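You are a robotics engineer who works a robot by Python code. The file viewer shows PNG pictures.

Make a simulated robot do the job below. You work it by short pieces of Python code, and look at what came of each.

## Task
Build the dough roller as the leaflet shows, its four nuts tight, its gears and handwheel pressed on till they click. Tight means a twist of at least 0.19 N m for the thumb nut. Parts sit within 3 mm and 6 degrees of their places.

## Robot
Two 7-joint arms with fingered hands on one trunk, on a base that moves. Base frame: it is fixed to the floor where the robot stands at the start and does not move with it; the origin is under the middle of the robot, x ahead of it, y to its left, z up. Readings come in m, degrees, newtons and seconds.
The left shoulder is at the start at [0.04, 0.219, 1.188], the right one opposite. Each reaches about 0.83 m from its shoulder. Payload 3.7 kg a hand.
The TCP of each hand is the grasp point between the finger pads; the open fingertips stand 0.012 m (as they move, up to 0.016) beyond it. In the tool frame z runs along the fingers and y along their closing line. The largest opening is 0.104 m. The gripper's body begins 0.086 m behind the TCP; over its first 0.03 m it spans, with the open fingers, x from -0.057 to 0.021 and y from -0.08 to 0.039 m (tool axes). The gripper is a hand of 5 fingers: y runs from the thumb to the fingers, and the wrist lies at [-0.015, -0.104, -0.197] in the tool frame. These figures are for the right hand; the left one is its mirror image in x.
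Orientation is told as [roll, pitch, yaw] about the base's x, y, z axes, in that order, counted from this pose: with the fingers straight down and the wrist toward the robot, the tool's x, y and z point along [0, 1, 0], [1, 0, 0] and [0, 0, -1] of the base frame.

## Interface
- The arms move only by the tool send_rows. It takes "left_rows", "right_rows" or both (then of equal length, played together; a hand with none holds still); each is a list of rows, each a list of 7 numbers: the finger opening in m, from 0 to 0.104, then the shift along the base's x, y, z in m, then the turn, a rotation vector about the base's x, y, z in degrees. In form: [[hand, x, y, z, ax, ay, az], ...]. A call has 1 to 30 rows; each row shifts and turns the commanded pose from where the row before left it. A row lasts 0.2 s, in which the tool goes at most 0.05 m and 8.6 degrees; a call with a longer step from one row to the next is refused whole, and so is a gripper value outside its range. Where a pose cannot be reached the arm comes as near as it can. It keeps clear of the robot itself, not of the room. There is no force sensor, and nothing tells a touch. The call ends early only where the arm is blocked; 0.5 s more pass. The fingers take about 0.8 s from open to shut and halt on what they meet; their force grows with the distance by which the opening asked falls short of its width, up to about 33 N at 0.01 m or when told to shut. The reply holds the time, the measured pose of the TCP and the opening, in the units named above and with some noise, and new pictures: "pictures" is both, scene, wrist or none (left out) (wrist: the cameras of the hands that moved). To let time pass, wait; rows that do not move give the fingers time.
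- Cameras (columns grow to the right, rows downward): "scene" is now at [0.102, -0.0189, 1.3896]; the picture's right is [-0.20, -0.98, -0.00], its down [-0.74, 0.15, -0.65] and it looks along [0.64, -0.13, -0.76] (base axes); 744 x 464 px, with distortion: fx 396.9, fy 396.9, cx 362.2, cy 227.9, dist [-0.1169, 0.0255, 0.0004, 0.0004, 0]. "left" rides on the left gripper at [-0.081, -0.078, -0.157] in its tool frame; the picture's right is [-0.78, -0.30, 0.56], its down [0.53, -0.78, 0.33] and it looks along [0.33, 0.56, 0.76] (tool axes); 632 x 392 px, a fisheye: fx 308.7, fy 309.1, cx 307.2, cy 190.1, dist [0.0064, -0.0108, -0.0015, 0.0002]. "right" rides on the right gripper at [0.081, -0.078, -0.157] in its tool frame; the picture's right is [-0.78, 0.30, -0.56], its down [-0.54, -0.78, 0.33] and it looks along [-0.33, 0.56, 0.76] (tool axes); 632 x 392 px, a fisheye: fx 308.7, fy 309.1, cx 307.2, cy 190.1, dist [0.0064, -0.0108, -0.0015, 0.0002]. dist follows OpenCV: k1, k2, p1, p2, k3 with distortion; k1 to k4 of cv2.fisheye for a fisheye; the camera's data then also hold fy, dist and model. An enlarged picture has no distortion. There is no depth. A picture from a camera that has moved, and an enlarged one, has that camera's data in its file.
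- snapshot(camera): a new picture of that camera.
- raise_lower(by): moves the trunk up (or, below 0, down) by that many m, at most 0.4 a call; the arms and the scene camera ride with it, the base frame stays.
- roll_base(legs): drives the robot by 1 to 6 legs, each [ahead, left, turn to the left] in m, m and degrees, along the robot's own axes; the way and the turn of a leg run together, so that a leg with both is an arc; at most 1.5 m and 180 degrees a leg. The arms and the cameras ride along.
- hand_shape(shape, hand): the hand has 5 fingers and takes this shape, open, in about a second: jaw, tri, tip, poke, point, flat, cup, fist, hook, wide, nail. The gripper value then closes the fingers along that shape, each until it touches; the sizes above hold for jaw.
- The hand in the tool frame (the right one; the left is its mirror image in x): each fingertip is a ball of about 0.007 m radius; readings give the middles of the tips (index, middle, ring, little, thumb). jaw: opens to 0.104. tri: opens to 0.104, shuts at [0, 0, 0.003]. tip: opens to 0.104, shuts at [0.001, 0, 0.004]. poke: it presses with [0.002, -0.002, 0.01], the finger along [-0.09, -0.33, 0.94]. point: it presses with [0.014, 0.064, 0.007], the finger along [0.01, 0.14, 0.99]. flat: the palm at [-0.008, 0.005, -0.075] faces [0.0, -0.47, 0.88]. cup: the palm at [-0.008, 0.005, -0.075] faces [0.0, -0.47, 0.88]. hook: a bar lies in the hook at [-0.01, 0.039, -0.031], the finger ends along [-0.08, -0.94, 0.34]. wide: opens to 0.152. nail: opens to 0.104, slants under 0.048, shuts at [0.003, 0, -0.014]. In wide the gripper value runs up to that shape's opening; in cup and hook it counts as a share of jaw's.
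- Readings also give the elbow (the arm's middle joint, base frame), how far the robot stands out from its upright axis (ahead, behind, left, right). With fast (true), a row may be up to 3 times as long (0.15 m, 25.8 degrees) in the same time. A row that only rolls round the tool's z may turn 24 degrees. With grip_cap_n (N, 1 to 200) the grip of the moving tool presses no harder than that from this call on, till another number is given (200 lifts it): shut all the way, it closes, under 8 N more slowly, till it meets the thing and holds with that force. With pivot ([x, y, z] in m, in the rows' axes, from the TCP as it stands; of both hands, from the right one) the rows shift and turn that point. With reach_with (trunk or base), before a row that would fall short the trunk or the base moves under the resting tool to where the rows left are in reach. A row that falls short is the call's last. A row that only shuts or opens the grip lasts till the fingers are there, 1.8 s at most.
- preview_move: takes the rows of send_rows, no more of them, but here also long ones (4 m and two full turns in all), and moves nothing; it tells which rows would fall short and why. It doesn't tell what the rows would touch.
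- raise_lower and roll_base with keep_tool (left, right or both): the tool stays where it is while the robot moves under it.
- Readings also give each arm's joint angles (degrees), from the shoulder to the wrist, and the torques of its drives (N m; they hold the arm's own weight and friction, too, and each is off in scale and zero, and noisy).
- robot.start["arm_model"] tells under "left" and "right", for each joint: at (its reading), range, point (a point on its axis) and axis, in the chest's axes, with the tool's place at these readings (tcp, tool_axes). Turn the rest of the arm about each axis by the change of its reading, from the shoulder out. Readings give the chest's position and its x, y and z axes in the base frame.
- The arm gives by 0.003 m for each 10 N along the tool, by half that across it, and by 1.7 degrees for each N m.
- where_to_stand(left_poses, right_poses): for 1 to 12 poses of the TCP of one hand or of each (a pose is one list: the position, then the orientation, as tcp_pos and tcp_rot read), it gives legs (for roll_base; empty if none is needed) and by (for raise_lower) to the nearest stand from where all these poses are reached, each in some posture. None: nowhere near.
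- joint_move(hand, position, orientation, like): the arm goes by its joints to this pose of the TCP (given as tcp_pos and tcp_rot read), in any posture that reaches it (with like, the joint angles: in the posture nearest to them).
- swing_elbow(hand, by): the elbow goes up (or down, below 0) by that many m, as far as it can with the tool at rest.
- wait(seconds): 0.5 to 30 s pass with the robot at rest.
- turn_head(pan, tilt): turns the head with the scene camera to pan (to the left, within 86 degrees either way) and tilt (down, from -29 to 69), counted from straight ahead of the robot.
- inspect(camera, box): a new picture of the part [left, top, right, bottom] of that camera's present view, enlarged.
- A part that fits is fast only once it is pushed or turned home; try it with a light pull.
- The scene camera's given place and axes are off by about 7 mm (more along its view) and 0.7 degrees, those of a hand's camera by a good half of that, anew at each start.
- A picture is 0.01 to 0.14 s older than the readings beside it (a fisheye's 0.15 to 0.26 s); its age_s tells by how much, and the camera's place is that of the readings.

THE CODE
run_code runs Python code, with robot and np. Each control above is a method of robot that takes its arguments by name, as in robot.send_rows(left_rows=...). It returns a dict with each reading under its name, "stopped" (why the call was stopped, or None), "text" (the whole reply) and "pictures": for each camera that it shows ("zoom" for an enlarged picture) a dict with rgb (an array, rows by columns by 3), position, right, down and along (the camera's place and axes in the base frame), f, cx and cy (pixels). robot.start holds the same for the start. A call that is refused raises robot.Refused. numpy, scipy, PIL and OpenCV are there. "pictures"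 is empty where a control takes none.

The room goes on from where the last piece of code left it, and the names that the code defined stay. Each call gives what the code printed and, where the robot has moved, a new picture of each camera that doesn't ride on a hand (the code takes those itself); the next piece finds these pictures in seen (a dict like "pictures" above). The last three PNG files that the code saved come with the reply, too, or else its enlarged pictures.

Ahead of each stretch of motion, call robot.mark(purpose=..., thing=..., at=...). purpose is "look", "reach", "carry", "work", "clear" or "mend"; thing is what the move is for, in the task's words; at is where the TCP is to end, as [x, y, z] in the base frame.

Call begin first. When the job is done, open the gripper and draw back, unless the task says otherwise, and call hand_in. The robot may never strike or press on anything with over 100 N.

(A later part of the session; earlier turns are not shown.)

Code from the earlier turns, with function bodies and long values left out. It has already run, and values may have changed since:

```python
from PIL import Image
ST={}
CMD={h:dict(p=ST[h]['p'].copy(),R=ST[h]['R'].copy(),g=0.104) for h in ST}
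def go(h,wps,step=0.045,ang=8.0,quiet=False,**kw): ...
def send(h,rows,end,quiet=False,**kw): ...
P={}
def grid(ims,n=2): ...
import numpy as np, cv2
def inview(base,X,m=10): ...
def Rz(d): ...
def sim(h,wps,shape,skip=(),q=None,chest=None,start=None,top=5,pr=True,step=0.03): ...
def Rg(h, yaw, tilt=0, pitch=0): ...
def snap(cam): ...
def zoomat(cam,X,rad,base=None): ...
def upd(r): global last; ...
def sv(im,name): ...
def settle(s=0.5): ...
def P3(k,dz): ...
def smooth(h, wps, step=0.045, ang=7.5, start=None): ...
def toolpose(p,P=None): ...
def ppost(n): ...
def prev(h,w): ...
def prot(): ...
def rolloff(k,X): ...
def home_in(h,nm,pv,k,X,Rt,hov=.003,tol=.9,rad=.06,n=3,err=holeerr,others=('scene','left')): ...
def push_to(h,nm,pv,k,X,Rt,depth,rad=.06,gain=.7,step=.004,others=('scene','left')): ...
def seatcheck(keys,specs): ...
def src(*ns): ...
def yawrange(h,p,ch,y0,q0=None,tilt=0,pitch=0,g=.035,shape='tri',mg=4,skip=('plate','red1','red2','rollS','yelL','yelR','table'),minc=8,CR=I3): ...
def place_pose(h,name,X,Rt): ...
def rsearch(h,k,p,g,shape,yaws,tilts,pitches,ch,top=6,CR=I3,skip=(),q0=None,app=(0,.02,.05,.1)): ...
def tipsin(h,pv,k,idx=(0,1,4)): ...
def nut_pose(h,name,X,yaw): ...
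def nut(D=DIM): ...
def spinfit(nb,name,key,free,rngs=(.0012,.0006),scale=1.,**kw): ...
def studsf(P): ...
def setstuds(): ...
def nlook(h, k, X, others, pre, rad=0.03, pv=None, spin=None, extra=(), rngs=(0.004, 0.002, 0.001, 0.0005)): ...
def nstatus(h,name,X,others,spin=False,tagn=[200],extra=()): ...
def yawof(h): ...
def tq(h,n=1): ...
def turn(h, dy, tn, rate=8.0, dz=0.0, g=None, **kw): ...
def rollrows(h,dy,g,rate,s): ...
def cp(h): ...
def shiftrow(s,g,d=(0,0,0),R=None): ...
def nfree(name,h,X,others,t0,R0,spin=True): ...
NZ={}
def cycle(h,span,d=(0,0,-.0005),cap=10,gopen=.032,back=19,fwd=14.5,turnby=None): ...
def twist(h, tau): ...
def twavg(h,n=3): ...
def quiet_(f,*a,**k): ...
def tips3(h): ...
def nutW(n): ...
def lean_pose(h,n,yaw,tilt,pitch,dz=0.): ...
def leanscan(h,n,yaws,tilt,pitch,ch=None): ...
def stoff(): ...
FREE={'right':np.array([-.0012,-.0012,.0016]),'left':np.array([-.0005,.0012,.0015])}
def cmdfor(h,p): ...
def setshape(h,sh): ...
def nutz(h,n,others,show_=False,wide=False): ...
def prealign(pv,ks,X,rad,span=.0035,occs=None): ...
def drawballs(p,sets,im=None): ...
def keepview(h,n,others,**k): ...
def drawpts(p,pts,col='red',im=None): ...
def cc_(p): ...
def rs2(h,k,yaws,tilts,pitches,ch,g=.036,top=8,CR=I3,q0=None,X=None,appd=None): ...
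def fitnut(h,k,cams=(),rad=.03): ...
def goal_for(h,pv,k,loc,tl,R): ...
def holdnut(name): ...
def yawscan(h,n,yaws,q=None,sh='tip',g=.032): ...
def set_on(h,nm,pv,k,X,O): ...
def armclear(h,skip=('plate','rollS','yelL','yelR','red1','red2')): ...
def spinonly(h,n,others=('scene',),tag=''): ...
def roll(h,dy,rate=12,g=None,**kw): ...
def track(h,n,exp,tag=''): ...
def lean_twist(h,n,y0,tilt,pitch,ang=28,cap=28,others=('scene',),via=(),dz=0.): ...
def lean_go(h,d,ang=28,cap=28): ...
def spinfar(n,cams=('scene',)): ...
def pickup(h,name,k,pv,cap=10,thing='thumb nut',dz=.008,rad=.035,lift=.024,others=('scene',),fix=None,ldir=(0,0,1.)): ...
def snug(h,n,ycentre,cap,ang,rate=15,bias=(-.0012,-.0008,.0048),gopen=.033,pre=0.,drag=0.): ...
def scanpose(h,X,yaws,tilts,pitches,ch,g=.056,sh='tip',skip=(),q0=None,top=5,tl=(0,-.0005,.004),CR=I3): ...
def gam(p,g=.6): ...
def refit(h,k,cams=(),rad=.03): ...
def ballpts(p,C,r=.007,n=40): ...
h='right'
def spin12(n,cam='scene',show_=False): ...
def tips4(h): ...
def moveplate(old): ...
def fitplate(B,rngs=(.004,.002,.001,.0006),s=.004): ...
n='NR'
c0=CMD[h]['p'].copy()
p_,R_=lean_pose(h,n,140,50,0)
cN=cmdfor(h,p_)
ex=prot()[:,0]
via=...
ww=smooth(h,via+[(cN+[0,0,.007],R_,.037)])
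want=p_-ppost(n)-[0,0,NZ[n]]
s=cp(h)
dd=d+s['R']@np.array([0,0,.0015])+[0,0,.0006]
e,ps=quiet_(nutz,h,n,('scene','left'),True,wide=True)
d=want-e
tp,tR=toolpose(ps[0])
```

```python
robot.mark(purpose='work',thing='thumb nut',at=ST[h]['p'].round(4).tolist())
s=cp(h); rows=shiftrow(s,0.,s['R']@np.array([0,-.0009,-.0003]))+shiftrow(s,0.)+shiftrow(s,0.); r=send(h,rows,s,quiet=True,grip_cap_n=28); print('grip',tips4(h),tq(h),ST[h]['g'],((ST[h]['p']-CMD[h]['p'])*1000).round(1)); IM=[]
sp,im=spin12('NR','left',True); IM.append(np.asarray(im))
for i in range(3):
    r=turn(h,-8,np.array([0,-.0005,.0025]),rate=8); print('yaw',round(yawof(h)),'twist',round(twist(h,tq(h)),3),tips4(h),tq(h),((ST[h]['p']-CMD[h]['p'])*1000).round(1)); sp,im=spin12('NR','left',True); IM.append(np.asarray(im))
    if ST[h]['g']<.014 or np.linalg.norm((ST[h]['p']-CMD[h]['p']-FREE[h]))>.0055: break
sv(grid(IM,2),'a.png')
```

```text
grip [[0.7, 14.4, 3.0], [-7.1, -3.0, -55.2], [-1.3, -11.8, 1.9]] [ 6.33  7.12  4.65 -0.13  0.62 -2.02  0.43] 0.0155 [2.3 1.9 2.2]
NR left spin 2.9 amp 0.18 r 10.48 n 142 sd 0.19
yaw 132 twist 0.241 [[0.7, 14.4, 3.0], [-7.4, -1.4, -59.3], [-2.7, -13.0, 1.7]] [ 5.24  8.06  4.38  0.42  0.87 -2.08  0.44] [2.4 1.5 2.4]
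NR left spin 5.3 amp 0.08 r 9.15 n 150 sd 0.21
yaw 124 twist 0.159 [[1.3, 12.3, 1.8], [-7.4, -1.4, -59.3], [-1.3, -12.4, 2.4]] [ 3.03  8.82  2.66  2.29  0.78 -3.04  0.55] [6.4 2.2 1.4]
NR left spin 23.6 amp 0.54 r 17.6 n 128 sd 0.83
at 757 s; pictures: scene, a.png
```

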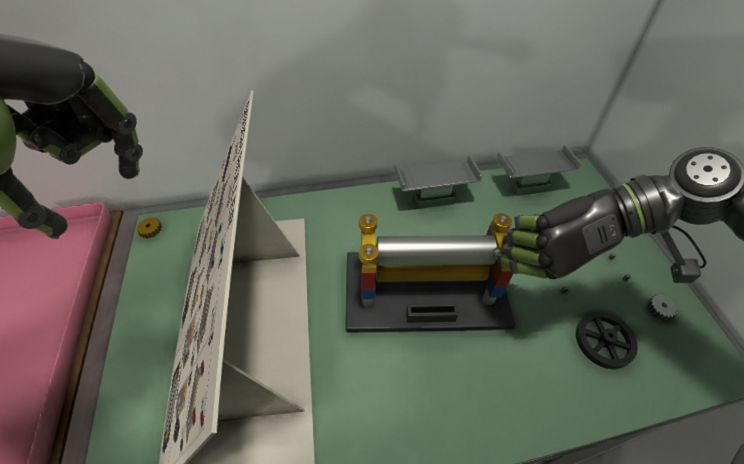

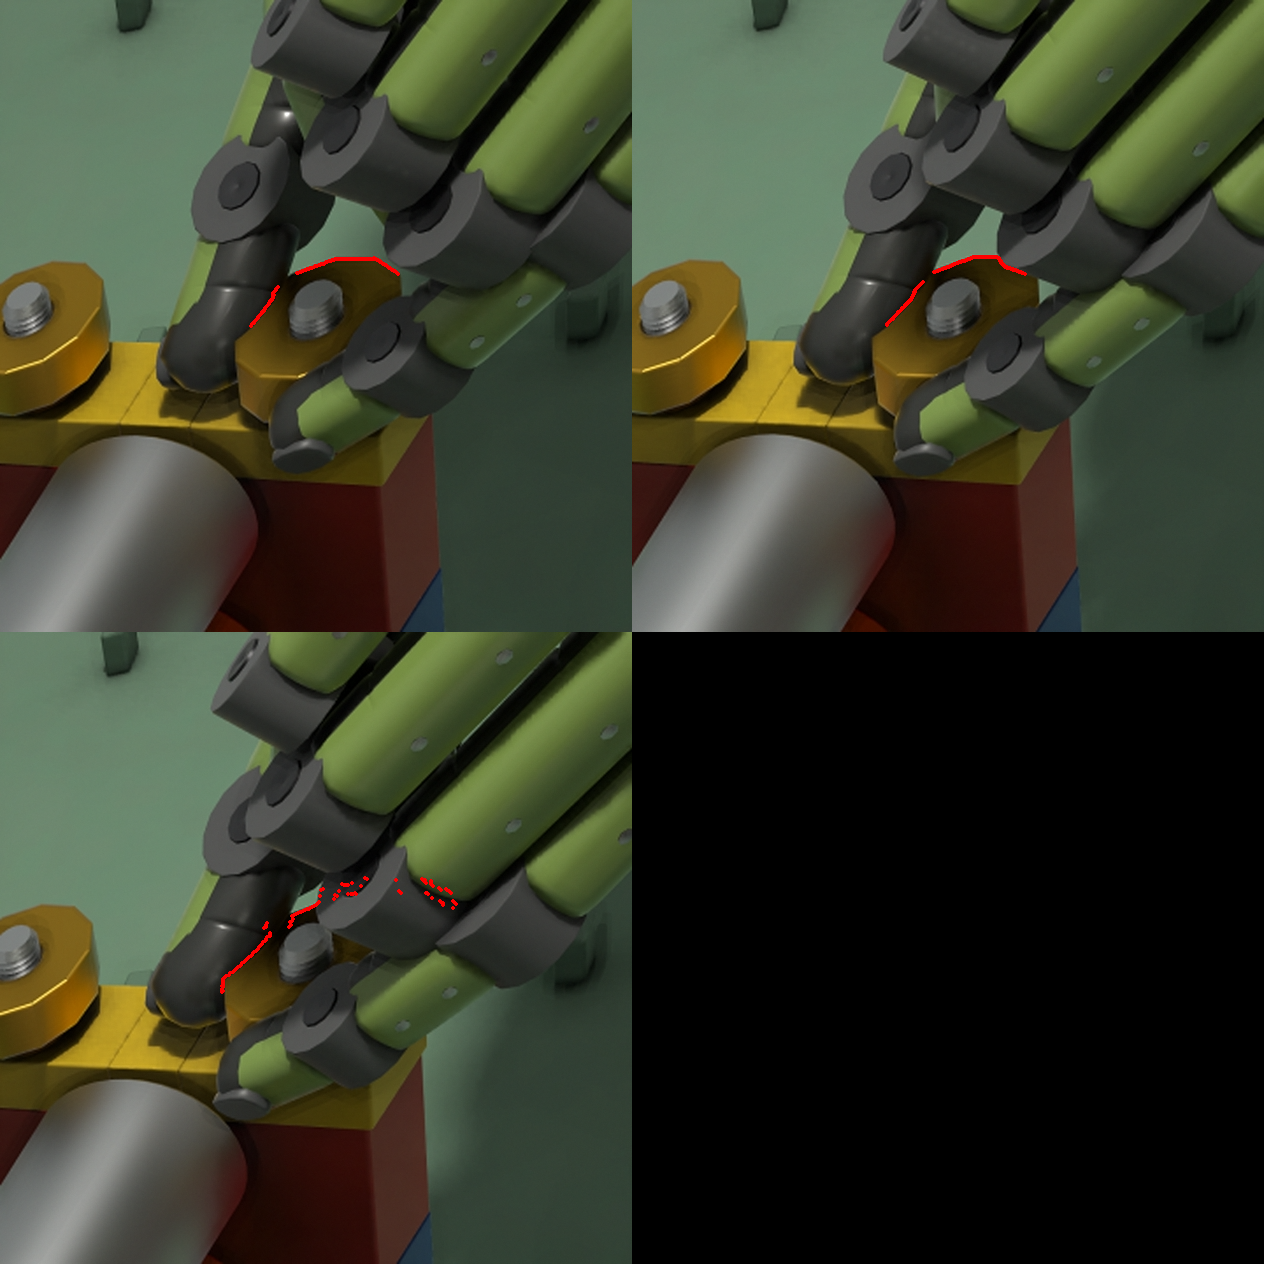

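```python
r=go(h,[(None,None,.038)],quiet=True); print(tips4(h),((ST[h]['p']-CMD[h]['p'])*1000).round(1)); r=settle()
e,ps=quiet_(nutz,h,n,('scene','left'),True,wide=True); spin12('NR','left'); spin12('FR','left'); spin12('FL','left'); spin12('NL','left'); tp,tR=toolpose(ps[0]); print('nut in tool',(tR.T@(ppost(n)+[0,0,NZ[n]+.0103]-tp)*1000).round(1))
```

```text
[[-0.7, 26.6, 3.3], [-9.0, -3.8, -46.9], [-0.3, -27.1, 3.9]] [-3.9 -2.2  1.1]
prealign 0.15 [-3.3 -1.7 -3.1  0.1 -0.  -0.1]
NUT z -20.36 xy [-0.01  0.  ] spin 3.8 tcp-nut [-1.68  0.87 11.4 ] yaw 123.8 tq [ 6.15  4.81  5.61 -0.33  0.86  0.08  0.16] tp-read [-0.7 -0.2 -1.7]
NR left spin 2.8 amp 0.15 r 12.59 n 153 sd 0.06
FR left spin 29.9 amp 0.18 r 12.53 n 159 sd 0.04
FL left spin 28.9 amp 0.18 r 12.55 n 161 sd 0.04
NL left spin 29.9 amp 0.15 r 12.72 n 154 sd 0.06
nut in tool [ 0.2 -1.7  1.4]
at 760 s; pictures: scene, a.png
```

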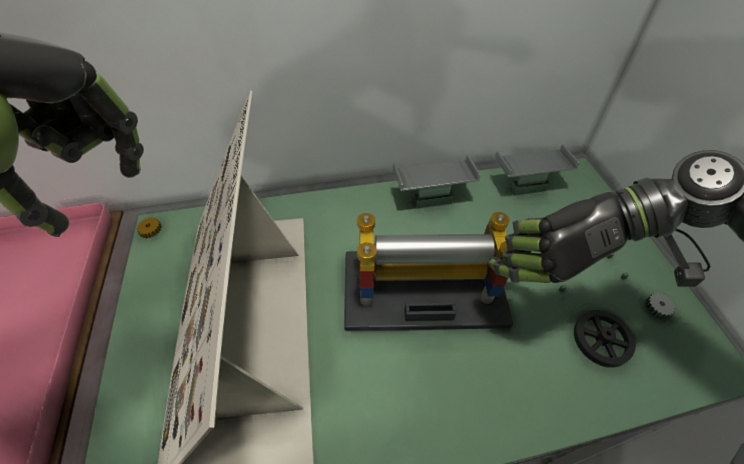

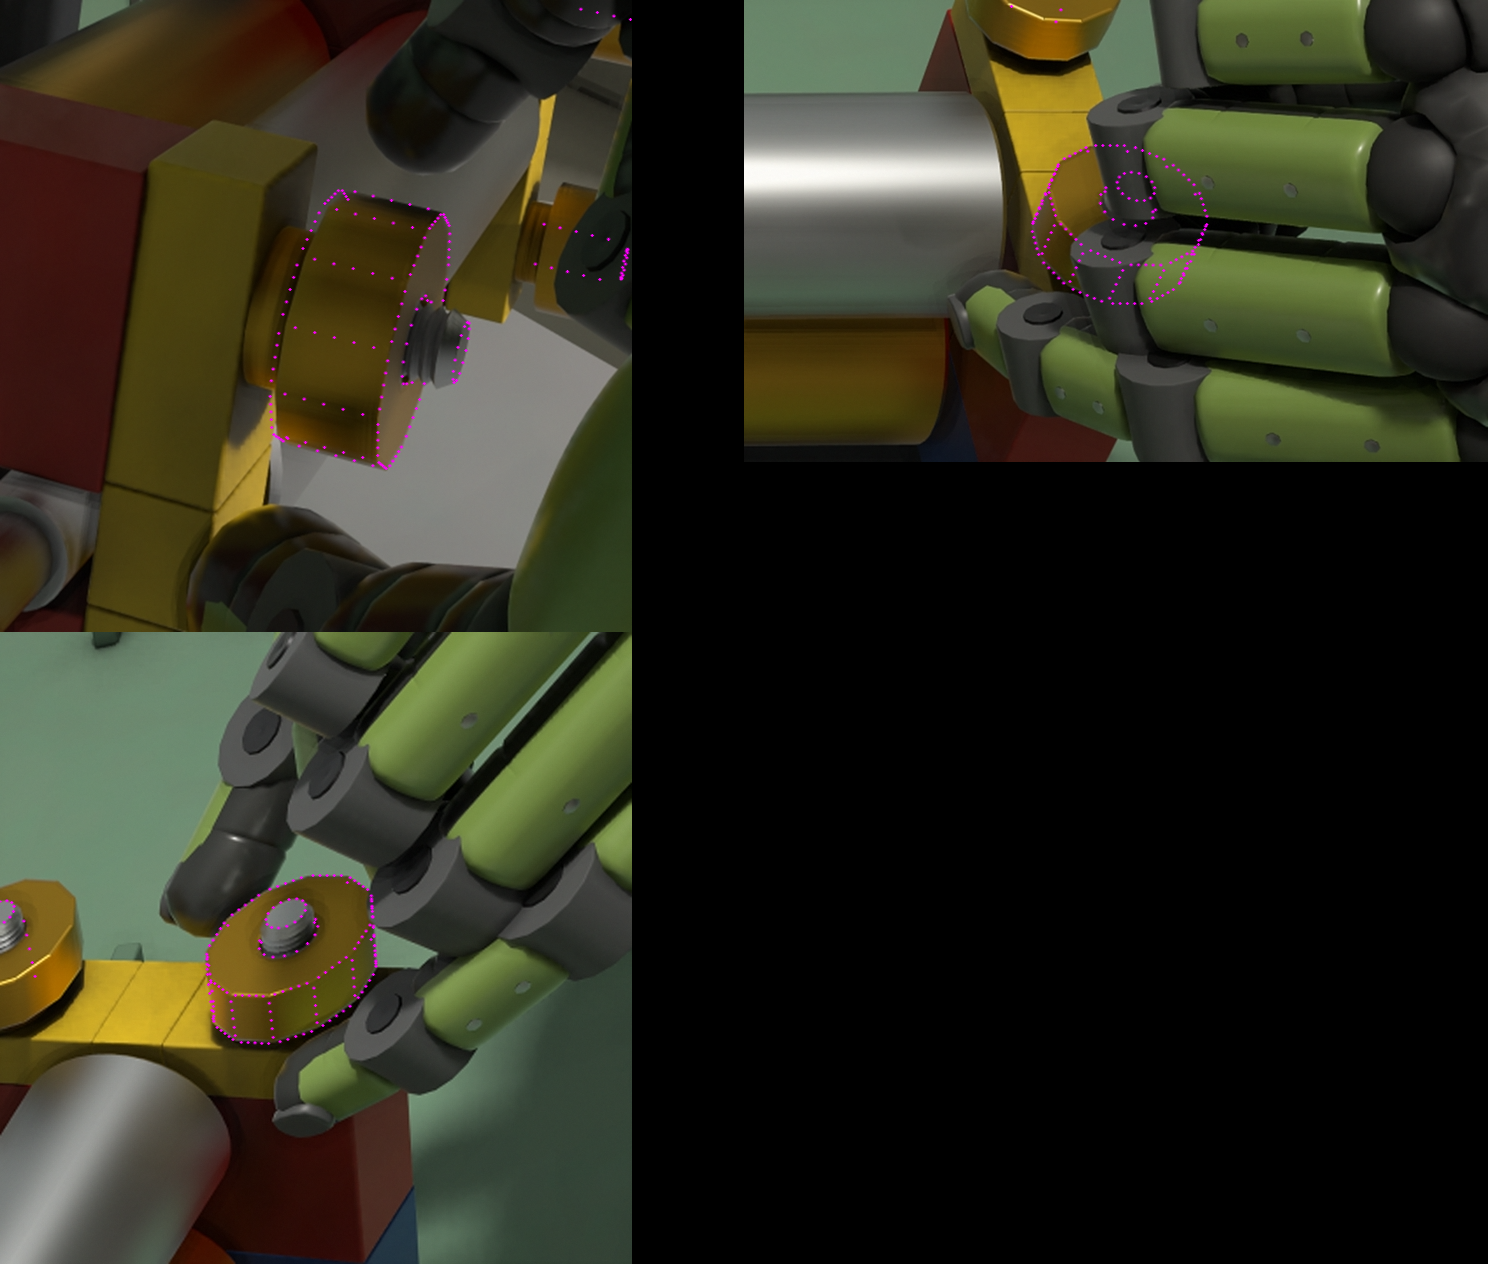

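```python
PC=np.array([-.0015,-.0008,.005])
Xn=ppost(n)+[0,0,NZ[n]+.0106]; R_=Rg(h,141,50,0); c=CMD[h]['p']+(Xn-R_@PC-tp)
r=go(h,[(c,R_,.037)],quiet=True); settle(); e,ps=quiet_(nutz,h,n,('scene','left'),True,wide=True); tp,tR=toolpose(ps[0]); nt=tR.T@(Xn-tp); print('nut in tool',(nt*1000).round(1)); e0=ST[h]['p']-CMD[h]['p']; print(e0*1000)
```

```text
prealign 0.14 [-2.5 -0.7 -3.4  0.   0.1  0.4]
NUT z -20.36 xy [-0.04  0.06] spin 3.0 tcp-nut [-2.27 -4.1  12.65] yaw 140.9 tq [ 7.6   5.16  5.76 -0.14  1.01  0.02  0.17] tp-read [-1.4 -0.7 -1.7]
nut in tool [-1.4  0.7  4.8]
[-2.0133 -2.3604  0.8799]
at 762 s; pictures: scene, a.png
```

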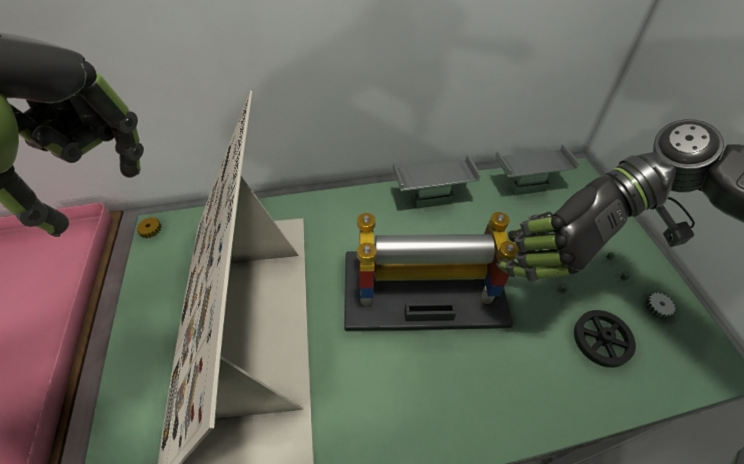

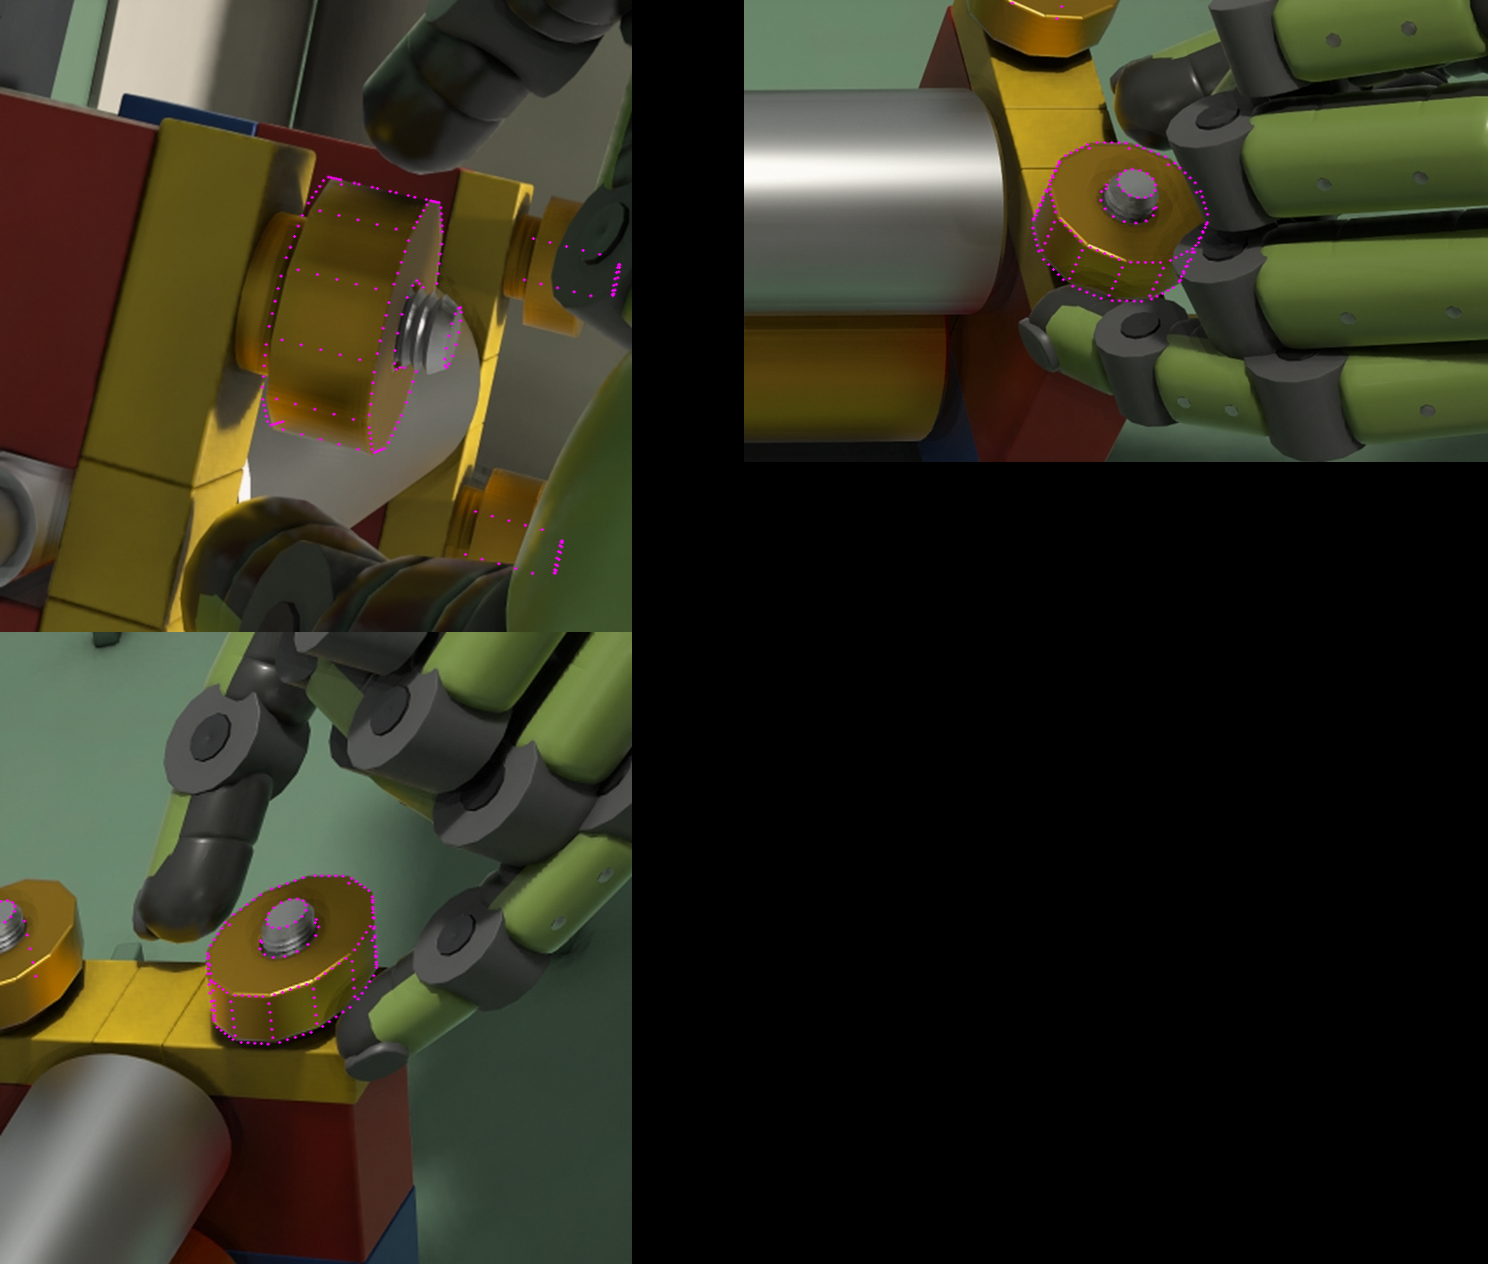

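```python
s=cp(h); rows=shiftrow(s,0.,s['R']@np.array([0,.001,0]))+shiftrow(s,0.)+shiftrow(s,0.); r=send(h,rows,s,quiet=True,grip_cap_n=28)
def rep(): 
    er=ST[h]['p']-CMD[h]['p']-e0; print('yaw',round(yawof(h)),'twist',round(twist(h,tq(h)),3),tips4(h),tq(h),ST[h]['g'],'err in tool',(CMD[h]['R'].T@er*1000).round(1)); return er
er=rep(); IM=[]; sp,im=spin12('NR','left',True); IM.append(np.asarray(im))
for i in range(3):
    if ST[h]['g']<.014 or np.linalg.norm(er)>.005: break
    r=turn(h,-8,PC,rate=8); er=rep(); sp,im=spin12('NR','left',True); IM.append(np.asarray(im))
sv(grid(IM,2),'a.png')
```

```text
yaw 141 twist 0.259 [[0.2, 17.7, 3.9], [-9.0, -3.8, -46.9], [0.1, -20.0, 2.5]] [ 7.74  4.87  5.88 -0.55  0.97 -0.03  0.13] 0.0216 err in tool [-1.5 -0.3 -0.5]
NR left spin 4.4 amp 0.18 r 13.12 n 139 sd 0.09
yaw 133 twist 0.266 [[0.7, 14.6, 3.4], [-9.4, -3.9, -53.4], [-1.6, -17.8, 2.1]] [ 7.22  5.79  6.25 -0.9   0.92  0.34  0.09] 0.0179 err in tool [1.  1.2 0.6]
NR left spin 3.0 amp 0.12 r 12.98 n 151 sd 0.53
yaw 125 twist 0.366 [[1.2, 14.2, 2.6], [-9.5, -2.9, -59.1], [-2.2, -19.1, 3.0]] [ 6.99  5.71  6.79 -1.52  1.13  0.71  0.1 ] 0.0168 err in tool [0.6 1.3 0.2]
NR left spin 5.5 amp 0.1 r 12.98 n 157 sd 0.54
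yaw 117 twist 0.352 [[1.2, 14.2, 2.6], [-9.5, -2.9, -59.1], [2.0, -18.4, 2.9]] [ 7.    4.72  7.17 -1.22  1.07  1.49 -0.04] 0.0171 err in tool [ 2.6  0.1 -4.3]
NR left spin 3.1 amp 0.28 r 12.7 n 144 sd 0.15
at 765 s; pictures: scene, a.png
```

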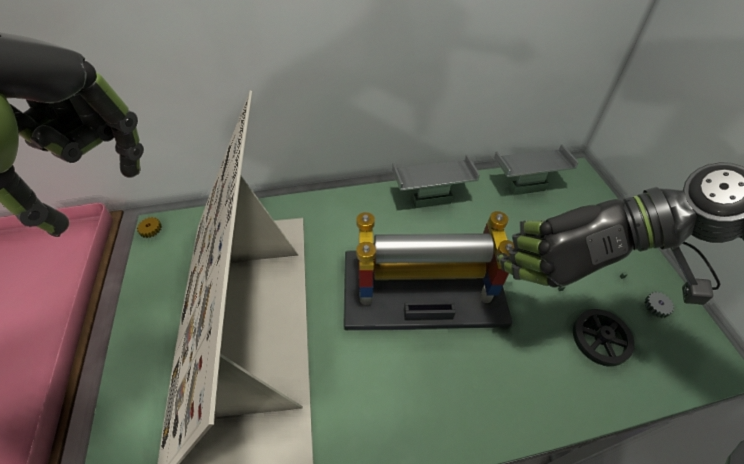

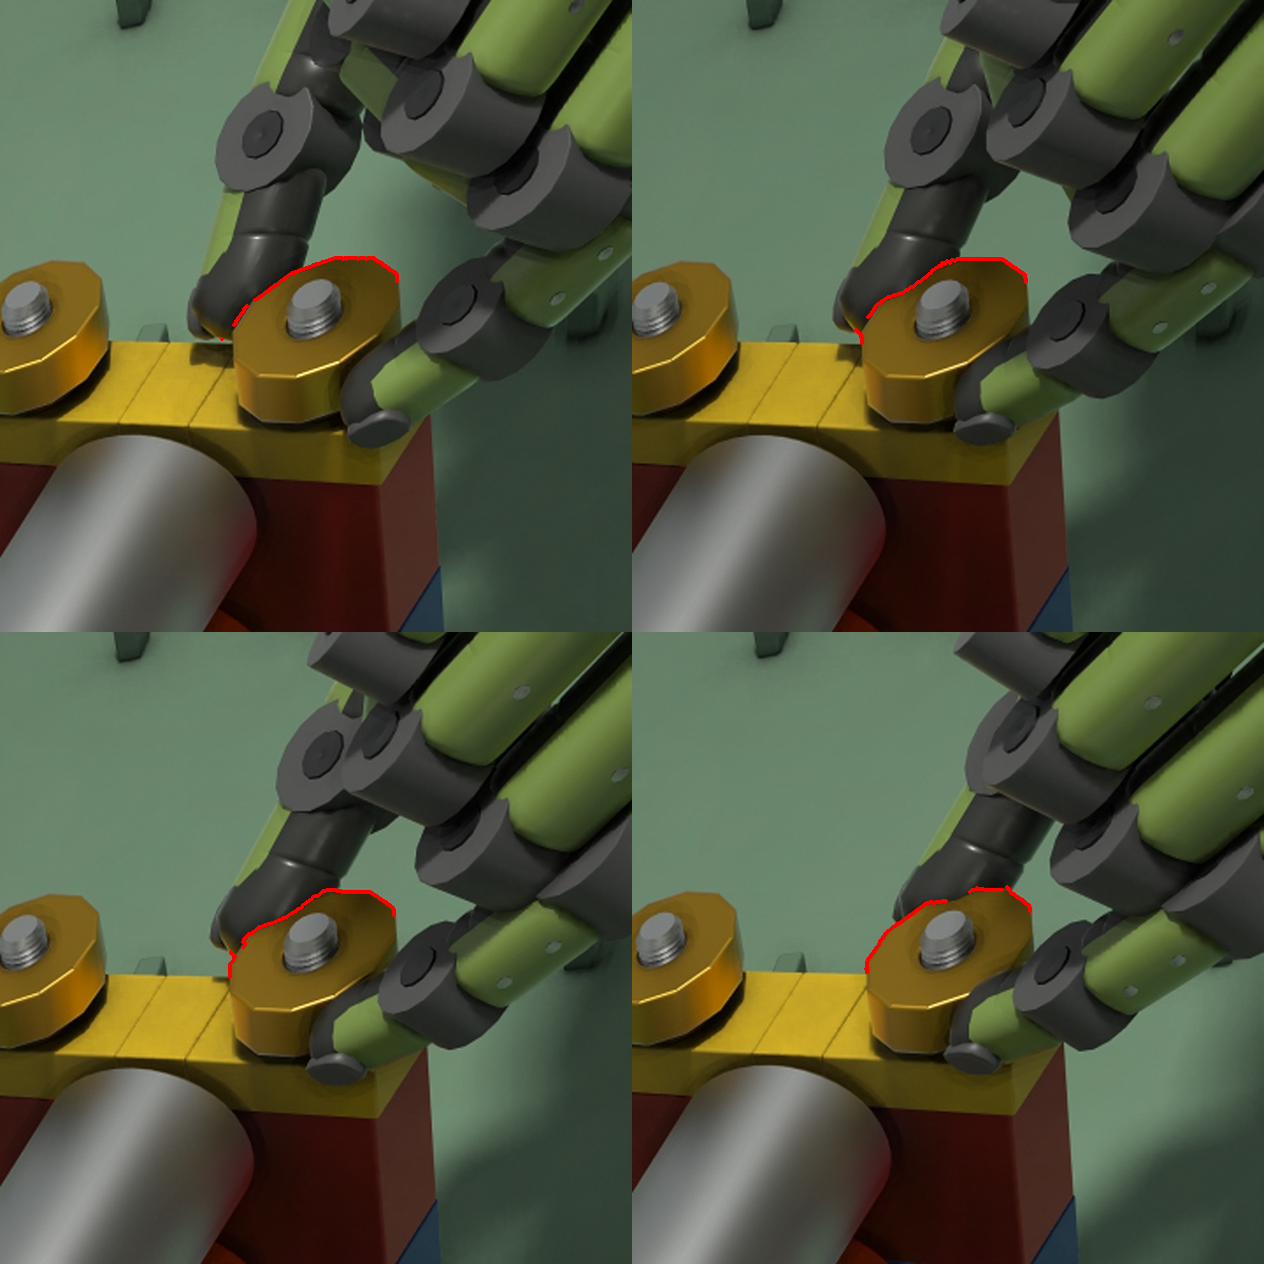

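```python
r=go(h,[(None,None,.04)],quiet=True); r=settle(); rep()
for n_ in('NR','FR','NL','FL'): sp,im=spin12(n_,'left',True); IM.append(np.asarray(im))
sv(IM[-4],'a.png')
```

```text
yaw 117 twist 0.289 [[0.5, 26.7, 4.1], [-8.8, -3.4, -47.1], [0.5, -27.6, 2.7]] [ 5.23  5.33  5.43 -0.31  0.76  0.17  0.16] 0.0411 err in tool [-0.2  0.2 -1.4]
NR left spin 3.3 amp 0.17 r 12.61 n 155 sd 0.06
FR left spin 0.1 amp 0.17 r 12.47 n 161 sd 0.04
NL left spin 0.3 amp 0.16 r 12.64 n 151 sd 0.05
FL left spin 28.9 amp 0.18 r 12.49 n 161 sd 0.04
at 767 s; pictures: scene, a.png
```

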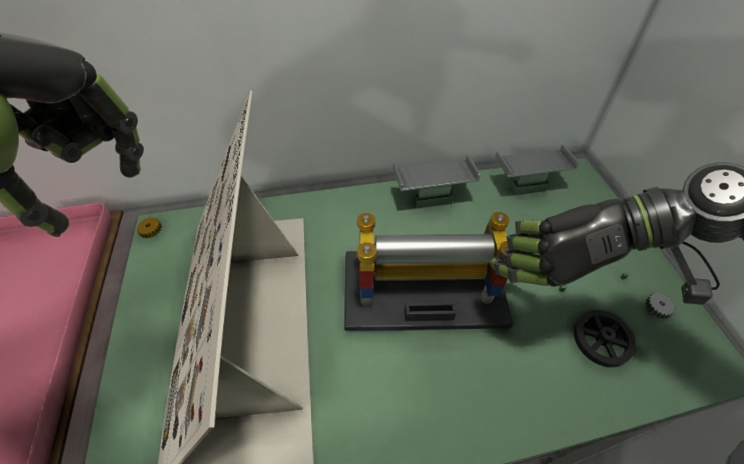

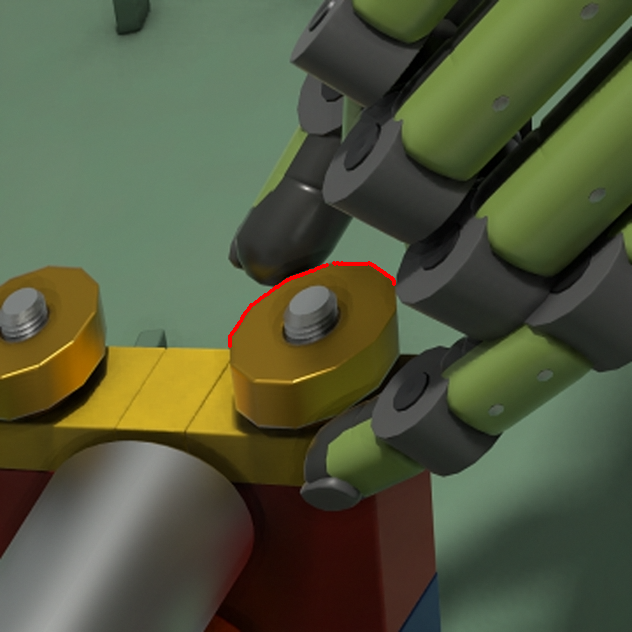

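```python
def asim(x): 
    return np.asarray(x['rgb'] if isinstance(x,dict) else x)
ims=[asim(P[k]) for k in(9,10,11,12,13,14,15)]; print([i.shape for i in ims])
sv(grid([np.asarray(Image.fromarray(i).resize((800,int(800*i.shape[0]/i.shape[1])))) for i in ims[:2]],2),'a.png'); sv(grid([np.asarray(Image.fromarray(i).resize((530,int(530*i.shape[0]/i.shape[1])))) for i in ims[2:]],3),'b.png')
zg=zoomat('scene',P3('gearG',.005),.035); zs_=zoomat('scene',P3('gearS',.005),.035); zw=zoomat('scene',P3('wheel',.005),.055); B={c:snap(c) for c in('left','right')}
ex=[zoomat(c,P3(k,.005),.035,B[c]) for c in B for k in('gearG','gearS','wheel') if inview(B[c],P3(k,.005),3)]
sv(grid([zg,zs_,zw]+ex,2),'c.png')
```

```text
[(570, 520, 3), (570, 520, 3), (570, 520, 3), (570, 520, 3), (570, 520, 3), (570, 520, 3), (570, 520, 3)]
at 767 s; pictures: a.png, b.png, c.png
```

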